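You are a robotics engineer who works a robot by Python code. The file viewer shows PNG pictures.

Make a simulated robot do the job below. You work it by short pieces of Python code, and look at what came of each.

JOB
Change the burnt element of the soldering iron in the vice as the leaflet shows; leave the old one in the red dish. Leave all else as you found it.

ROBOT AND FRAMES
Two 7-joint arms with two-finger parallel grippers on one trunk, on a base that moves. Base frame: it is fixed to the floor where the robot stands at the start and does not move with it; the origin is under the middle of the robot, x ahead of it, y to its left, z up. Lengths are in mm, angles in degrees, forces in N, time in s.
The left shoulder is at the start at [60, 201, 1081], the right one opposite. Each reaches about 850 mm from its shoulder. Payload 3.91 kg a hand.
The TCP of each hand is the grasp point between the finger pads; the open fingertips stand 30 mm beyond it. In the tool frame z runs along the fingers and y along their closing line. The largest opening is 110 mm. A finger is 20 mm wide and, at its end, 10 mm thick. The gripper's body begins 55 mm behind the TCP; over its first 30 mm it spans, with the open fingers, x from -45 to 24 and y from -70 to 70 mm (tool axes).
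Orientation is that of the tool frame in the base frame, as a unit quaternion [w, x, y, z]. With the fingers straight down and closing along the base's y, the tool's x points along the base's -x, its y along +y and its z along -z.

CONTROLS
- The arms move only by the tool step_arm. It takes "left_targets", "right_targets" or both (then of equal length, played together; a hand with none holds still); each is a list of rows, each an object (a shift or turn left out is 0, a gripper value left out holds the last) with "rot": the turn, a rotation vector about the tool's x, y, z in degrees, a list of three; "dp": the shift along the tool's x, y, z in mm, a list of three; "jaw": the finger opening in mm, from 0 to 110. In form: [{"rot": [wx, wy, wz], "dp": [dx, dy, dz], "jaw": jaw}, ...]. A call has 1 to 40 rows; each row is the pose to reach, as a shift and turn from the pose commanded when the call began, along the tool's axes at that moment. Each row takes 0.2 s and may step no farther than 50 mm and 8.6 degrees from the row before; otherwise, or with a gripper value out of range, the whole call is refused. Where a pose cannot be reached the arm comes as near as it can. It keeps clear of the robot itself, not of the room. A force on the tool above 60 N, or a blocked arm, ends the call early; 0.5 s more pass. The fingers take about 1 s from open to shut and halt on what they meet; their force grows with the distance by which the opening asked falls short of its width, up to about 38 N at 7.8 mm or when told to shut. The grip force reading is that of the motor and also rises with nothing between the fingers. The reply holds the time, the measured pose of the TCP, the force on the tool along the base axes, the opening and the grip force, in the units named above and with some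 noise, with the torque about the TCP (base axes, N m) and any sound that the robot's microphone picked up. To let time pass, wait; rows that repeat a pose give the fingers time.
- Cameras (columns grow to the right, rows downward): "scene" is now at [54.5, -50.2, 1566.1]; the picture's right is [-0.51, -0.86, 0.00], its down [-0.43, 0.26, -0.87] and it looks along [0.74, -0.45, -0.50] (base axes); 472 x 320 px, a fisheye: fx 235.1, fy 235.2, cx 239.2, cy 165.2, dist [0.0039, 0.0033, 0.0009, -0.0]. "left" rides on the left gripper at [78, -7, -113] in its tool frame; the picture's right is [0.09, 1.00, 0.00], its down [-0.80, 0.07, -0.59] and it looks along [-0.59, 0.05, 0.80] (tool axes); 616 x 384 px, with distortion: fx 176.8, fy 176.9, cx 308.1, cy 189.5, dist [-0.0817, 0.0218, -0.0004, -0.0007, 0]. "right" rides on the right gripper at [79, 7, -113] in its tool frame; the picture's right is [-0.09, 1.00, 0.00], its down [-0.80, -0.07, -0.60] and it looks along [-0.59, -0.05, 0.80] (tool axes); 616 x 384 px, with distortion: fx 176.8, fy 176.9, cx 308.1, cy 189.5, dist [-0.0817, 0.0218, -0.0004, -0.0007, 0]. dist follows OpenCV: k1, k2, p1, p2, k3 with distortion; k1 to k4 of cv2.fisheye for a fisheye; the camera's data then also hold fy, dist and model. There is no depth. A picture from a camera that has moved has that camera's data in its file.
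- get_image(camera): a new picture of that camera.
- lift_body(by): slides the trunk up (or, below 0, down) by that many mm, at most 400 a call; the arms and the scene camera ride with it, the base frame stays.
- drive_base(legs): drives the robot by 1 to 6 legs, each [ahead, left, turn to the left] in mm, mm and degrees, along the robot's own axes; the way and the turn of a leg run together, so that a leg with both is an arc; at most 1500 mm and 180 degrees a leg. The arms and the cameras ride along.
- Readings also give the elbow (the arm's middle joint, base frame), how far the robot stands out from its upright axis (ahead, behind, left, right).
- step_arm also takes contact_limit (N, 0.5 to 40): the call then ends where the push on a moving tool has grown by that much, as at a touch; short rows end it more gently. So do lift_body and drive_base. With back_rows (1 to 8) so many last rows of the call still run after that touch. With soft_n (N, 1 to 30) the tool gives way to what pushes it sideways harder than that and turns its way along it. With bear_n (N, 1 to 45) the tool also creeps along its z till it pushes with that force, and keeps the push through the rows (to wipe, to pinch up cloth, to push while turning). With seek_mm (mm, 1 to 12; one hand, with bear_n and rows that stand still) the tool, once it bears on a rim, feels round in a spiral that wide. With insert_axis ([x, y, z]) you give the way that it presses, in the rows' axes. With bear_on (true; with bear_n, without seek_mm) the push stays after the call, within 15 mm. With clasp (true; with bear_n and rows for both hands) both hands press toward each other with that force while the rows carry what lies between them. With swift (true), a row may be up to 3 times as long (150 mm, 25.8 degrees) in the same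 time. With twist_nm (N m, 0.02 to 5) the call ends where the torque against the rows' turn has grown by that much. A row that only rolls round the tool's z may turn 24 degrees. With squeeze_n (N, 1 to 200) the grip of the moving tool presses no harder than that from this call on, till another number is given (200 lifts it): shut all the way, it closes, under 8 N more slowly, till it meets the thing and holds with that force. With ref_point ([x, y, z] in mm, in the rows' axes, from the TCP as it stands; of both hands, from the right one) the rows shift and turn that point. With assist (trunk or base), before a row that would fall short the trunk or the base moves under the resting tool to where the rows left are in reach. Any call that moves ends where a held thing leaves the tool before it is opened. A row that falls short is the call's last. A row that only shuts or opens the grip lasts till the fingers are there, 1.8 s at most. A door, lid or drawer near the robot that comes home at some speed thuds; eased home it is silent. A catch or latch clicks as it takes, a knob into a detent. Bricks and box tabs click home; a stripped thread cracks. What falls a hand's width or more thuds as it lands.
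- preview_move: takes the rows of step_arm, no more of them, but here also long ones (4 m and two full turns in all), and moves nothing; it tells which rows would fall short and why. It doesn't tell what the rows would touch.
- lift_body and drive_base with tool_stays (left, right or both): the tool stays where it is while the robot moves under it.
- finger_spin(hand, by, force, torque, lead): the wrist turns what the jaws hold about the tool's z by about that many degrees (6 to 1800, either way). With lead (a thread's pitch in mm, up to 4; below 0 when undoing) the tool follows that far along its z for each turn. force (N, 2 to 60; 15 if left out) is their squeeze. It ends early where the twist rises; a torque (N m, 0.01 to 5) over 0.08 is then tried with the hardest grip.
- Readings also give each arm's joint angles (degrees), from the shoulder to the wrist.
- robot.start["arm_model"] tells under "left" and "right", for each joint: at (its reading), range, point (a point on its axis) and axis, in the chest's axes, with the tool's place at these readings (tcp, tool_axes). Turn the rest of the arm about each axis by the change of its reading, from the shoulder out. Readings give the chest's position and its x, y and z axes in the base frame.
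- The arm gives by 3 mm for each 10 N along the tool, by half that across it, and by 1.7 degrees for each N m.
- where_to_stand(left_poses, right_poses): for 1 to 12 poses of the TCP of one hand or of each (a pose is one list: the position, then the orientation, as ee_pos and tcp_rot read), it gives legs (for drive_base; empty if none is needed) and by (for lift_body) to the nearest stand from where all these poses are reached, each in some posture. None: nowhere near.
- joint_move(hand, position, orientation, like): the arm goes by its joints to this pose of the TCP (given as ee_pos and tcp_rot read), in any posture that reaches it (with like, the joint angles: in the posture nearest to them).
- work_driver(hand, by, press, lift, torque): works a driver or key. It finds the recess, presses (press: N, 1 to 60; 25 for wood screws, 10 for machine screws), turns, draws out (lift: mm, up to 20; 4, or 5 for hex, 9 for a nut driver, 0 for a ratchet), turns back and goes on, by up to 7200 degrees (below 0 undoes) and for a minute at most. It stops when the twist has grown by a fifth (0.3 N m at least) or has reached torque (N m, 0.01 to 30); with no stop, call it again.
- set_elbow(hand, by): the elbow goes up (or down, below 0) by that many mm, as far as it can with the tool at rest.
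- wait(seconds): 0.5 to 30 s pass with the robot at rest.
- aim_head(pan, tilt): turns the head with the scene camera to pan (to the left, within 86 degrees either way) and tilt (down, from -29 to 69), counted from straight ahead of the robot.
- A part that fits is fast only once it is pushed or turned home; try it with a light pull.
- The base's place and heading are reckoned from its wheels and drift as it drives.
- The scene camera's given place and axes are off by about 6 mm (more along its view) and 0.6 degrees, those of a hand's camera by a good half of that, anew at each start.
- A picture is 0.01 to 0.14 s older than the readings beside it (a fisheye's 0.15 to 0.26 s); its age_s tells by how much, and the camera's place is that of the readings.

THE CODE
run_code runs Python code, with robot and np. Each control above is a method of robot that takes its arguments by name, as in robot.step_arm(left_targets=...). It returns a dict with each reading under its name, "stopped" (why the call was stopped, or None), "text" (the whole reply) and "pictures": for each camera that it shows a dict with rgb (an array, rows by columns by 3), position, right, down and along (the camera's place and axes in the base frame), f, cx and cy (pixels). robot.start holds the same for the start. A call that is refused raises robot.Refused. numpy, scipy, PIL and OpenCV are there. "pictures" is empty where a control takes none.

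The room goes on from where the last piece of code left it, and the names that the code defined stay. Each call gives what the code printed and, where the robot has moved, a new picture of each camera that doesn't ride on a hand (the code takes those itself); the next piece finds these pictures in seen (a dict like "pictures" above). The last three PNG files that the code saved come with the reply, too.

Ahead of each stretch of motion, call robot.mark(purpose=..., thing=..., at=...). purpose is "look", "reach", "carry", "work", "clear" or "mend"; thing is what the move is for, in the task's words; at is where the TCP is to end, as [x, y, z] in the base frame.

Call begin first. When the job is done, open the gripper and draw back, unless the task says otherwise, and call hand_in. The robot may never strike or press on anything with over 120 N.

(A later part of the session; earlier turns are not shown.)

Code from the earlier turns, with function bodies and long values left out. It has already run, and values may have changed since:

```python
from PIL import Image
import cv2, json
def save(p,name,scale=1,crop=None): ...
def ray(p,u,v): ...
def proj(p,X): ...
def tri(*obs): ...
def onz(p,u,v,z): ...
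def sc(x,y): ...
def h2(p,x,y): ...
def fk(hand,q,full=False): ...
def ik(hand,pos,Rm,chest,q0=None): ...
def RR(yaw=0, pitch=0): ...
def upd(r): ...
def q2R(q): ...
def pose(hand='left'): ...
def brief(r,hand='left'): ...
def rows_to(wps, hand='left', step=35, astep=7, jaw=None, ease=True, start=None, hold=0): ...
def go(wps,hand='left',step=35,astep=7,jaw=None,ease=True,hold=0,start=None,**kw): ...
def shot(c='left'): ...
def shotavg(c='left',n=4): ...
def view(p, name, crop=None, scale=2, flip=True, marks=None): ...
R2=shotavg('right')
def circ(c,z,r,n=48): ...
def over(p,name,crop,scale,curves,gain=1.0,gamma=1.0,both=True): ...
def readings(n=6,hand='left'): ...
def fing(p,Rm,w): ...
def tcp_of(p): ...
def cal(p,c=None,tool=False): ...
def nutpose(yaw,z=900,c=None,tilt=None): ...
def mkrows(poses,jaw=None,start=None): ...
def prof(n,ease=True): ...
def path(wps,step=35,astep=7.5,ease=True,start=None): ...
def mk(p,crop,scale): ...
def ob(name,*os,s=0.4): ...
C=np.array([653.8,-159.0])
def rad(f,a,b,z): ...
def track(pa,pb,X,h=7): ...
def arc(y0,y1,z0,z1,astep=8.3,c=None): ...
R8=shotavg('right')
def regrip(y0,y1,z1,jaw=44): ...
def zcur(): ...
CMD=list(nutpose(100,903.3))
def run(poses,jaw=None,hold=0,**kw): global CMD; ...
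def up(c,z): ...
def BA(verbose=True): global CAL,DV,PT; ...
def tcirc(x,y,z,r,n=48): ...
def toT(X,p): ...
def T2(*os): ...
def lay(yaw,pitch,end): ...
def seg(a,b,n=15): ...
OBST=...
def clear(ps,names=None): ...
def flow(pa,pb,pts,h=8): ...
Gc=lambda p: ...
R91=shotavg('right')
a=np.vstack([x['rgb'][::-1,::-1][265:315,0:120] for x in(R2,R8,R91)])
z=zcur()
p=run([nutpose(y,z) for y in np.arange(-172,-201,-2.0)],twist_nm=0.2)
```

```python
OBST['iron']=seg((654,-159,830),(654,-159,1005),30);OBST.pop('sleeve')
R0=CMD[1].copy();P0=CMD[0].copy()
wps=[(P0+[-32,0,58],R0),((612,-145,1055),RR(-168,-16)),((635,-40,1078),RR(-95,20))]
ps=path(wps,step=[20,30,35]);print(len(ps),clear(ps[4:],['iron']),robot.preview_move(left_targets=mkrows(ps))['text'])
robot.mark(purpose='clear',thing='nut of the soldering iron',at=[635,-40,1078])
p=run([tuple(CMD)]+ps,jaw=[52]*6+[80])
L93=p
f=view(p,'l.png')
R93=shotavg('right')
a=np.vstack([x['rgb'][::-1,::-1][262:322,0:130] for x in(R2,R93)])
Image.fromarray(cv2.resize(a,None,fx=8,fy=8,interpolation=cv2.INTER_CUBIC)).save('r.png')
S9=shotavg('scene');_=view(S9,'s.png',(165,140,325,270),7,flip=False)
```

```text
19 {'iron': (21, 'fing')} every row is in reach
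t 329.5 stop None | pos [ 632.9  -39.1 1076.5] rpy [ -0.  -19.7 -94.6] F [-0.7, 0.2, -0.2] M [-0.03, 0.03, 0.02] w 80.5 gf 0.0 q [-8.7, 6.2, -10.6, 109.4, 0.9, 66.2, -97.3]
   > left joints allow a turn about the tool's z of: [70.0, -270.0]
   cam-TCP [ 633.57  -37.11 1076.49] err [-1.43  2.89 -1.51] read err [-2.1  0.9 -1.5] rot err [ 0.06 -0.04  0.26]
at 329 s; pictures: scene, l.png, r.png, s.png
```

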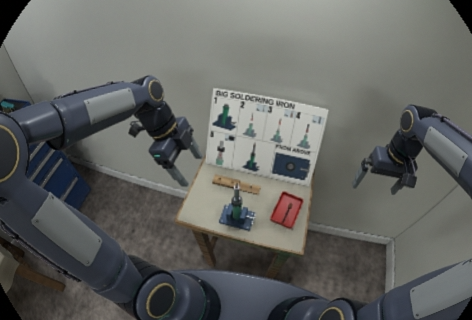

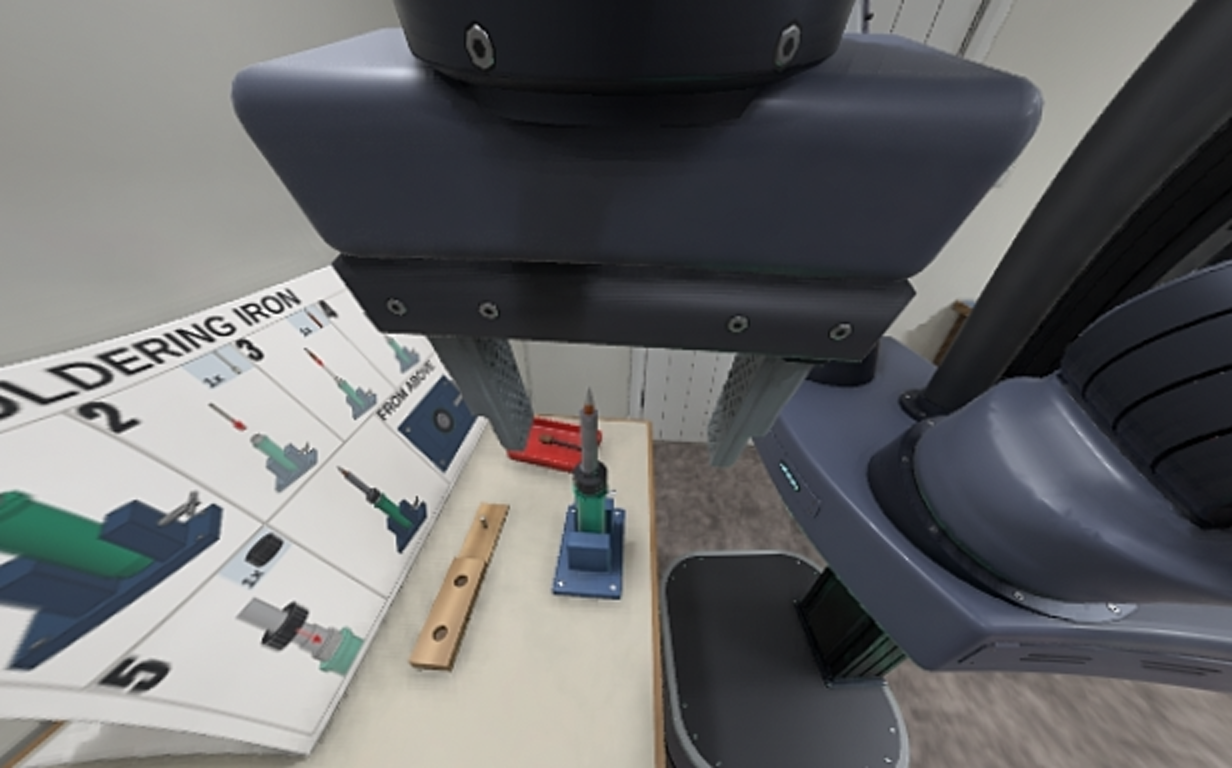

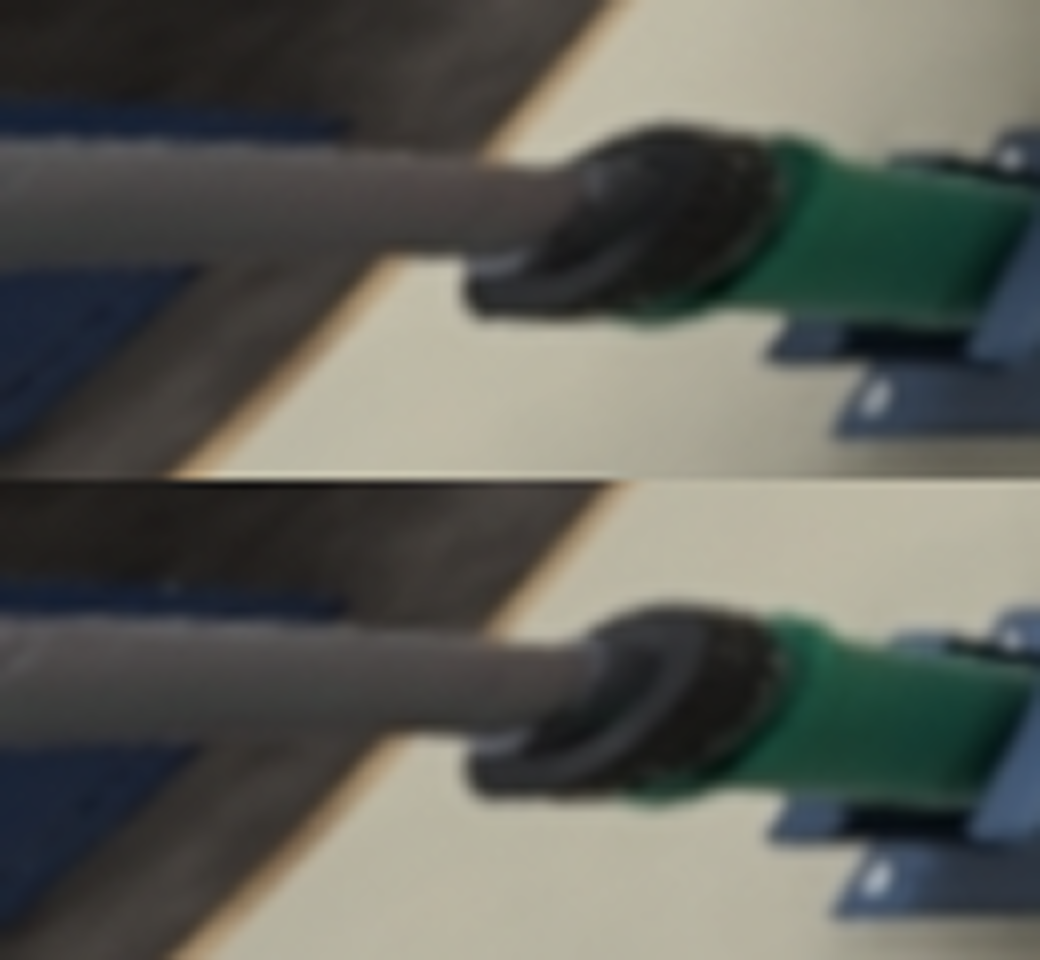

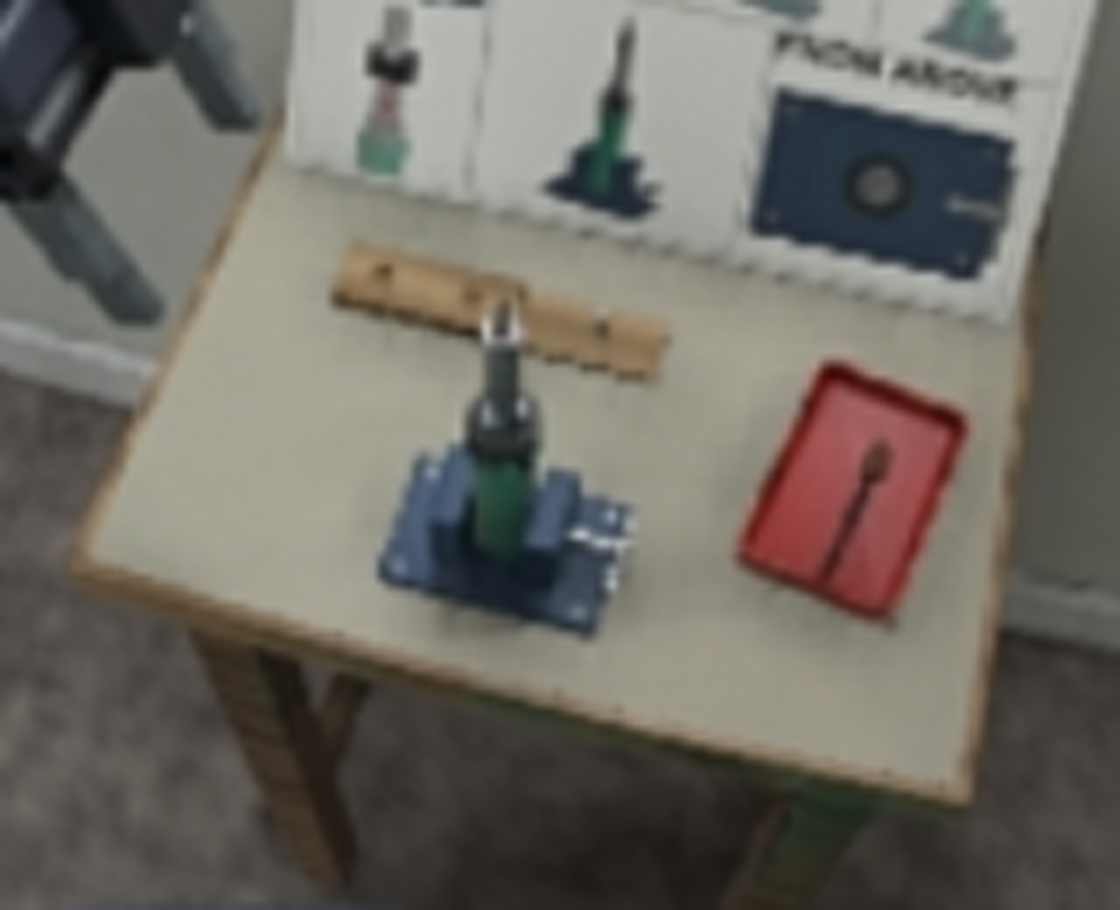

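```python
cur=[circ(C,908.5,15.6),circ(C,978,7.3),circ(C,1004.5,.5,6),circ(C,890,17)]
_=over(cal(L93),'a.png',(250,186,320,280),10,cur,gamma=0.7)
_=view(R93,'b.png',(180,222,260,302),11)
```

```text
at 329 s; pictures: a.png, b.png
```

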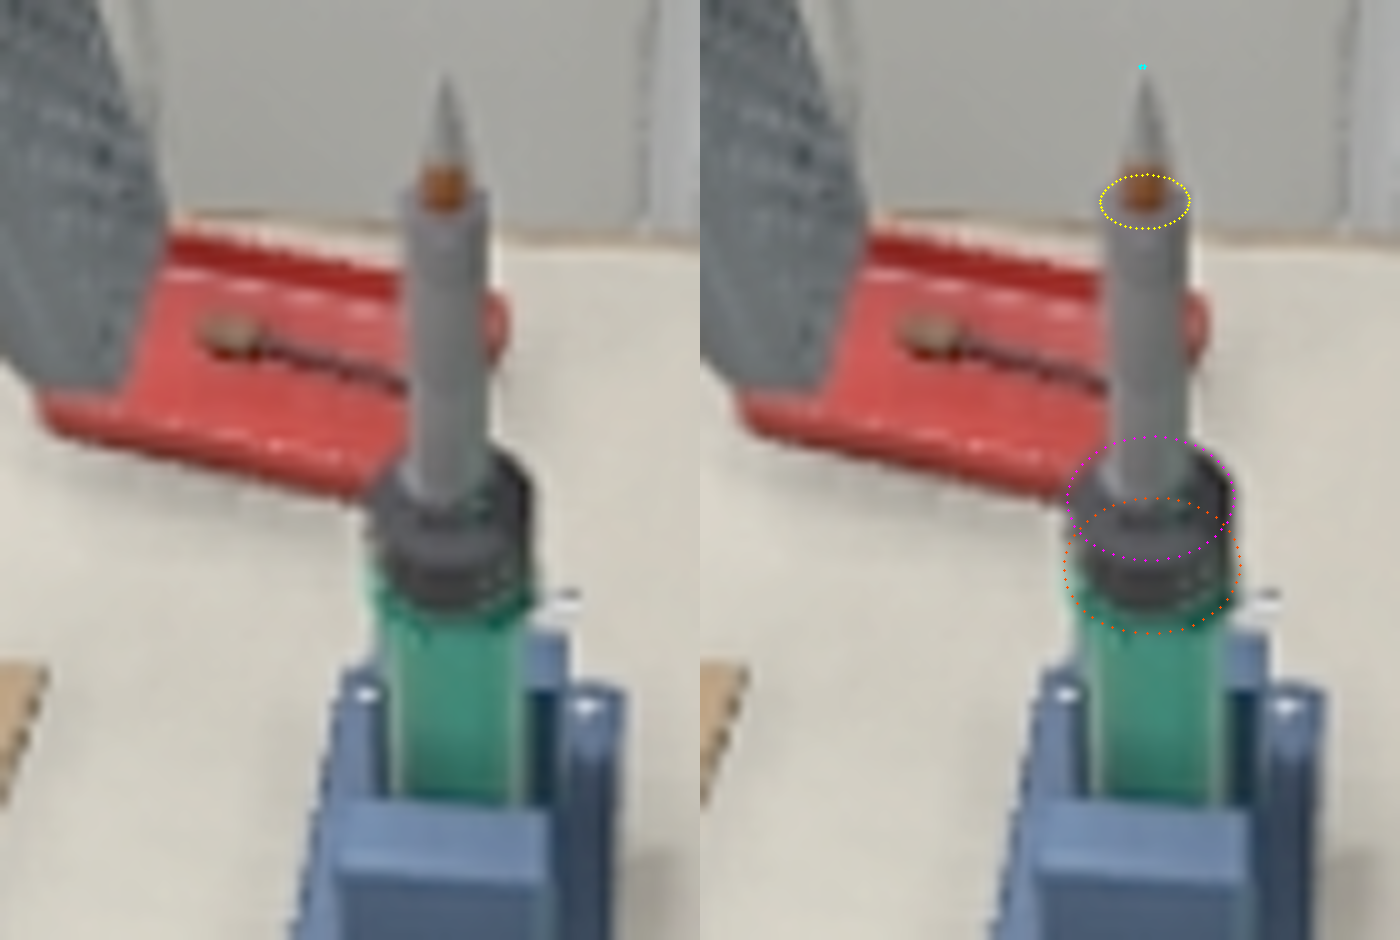

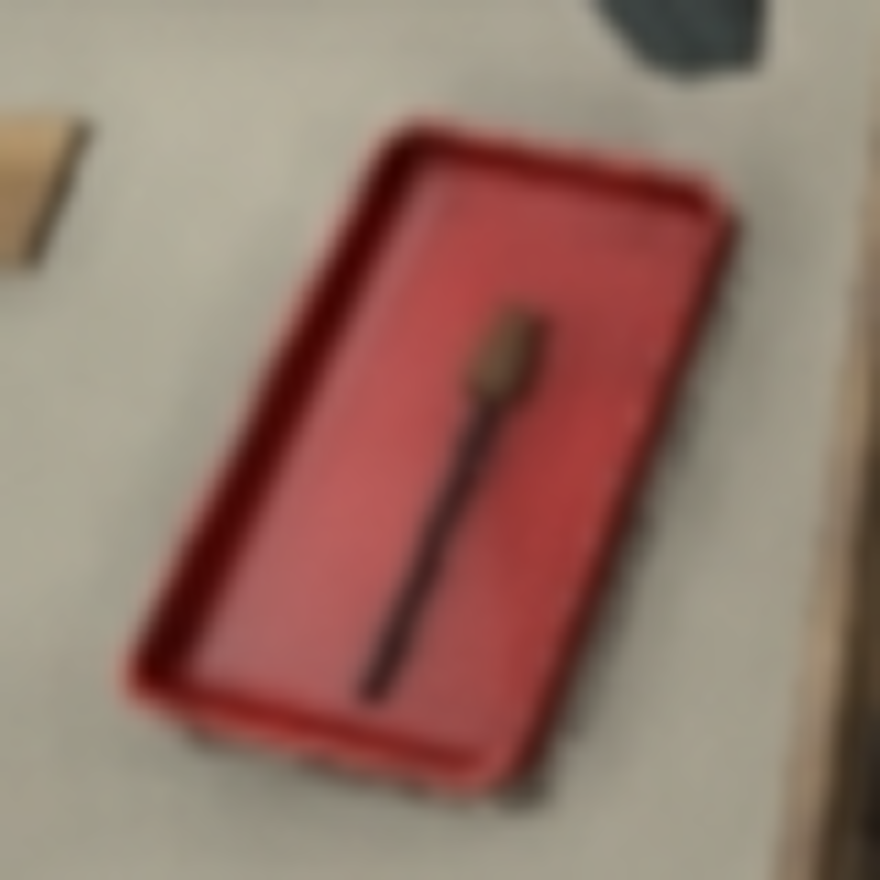

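Request:
hand_in()

```text
Handed in.
```

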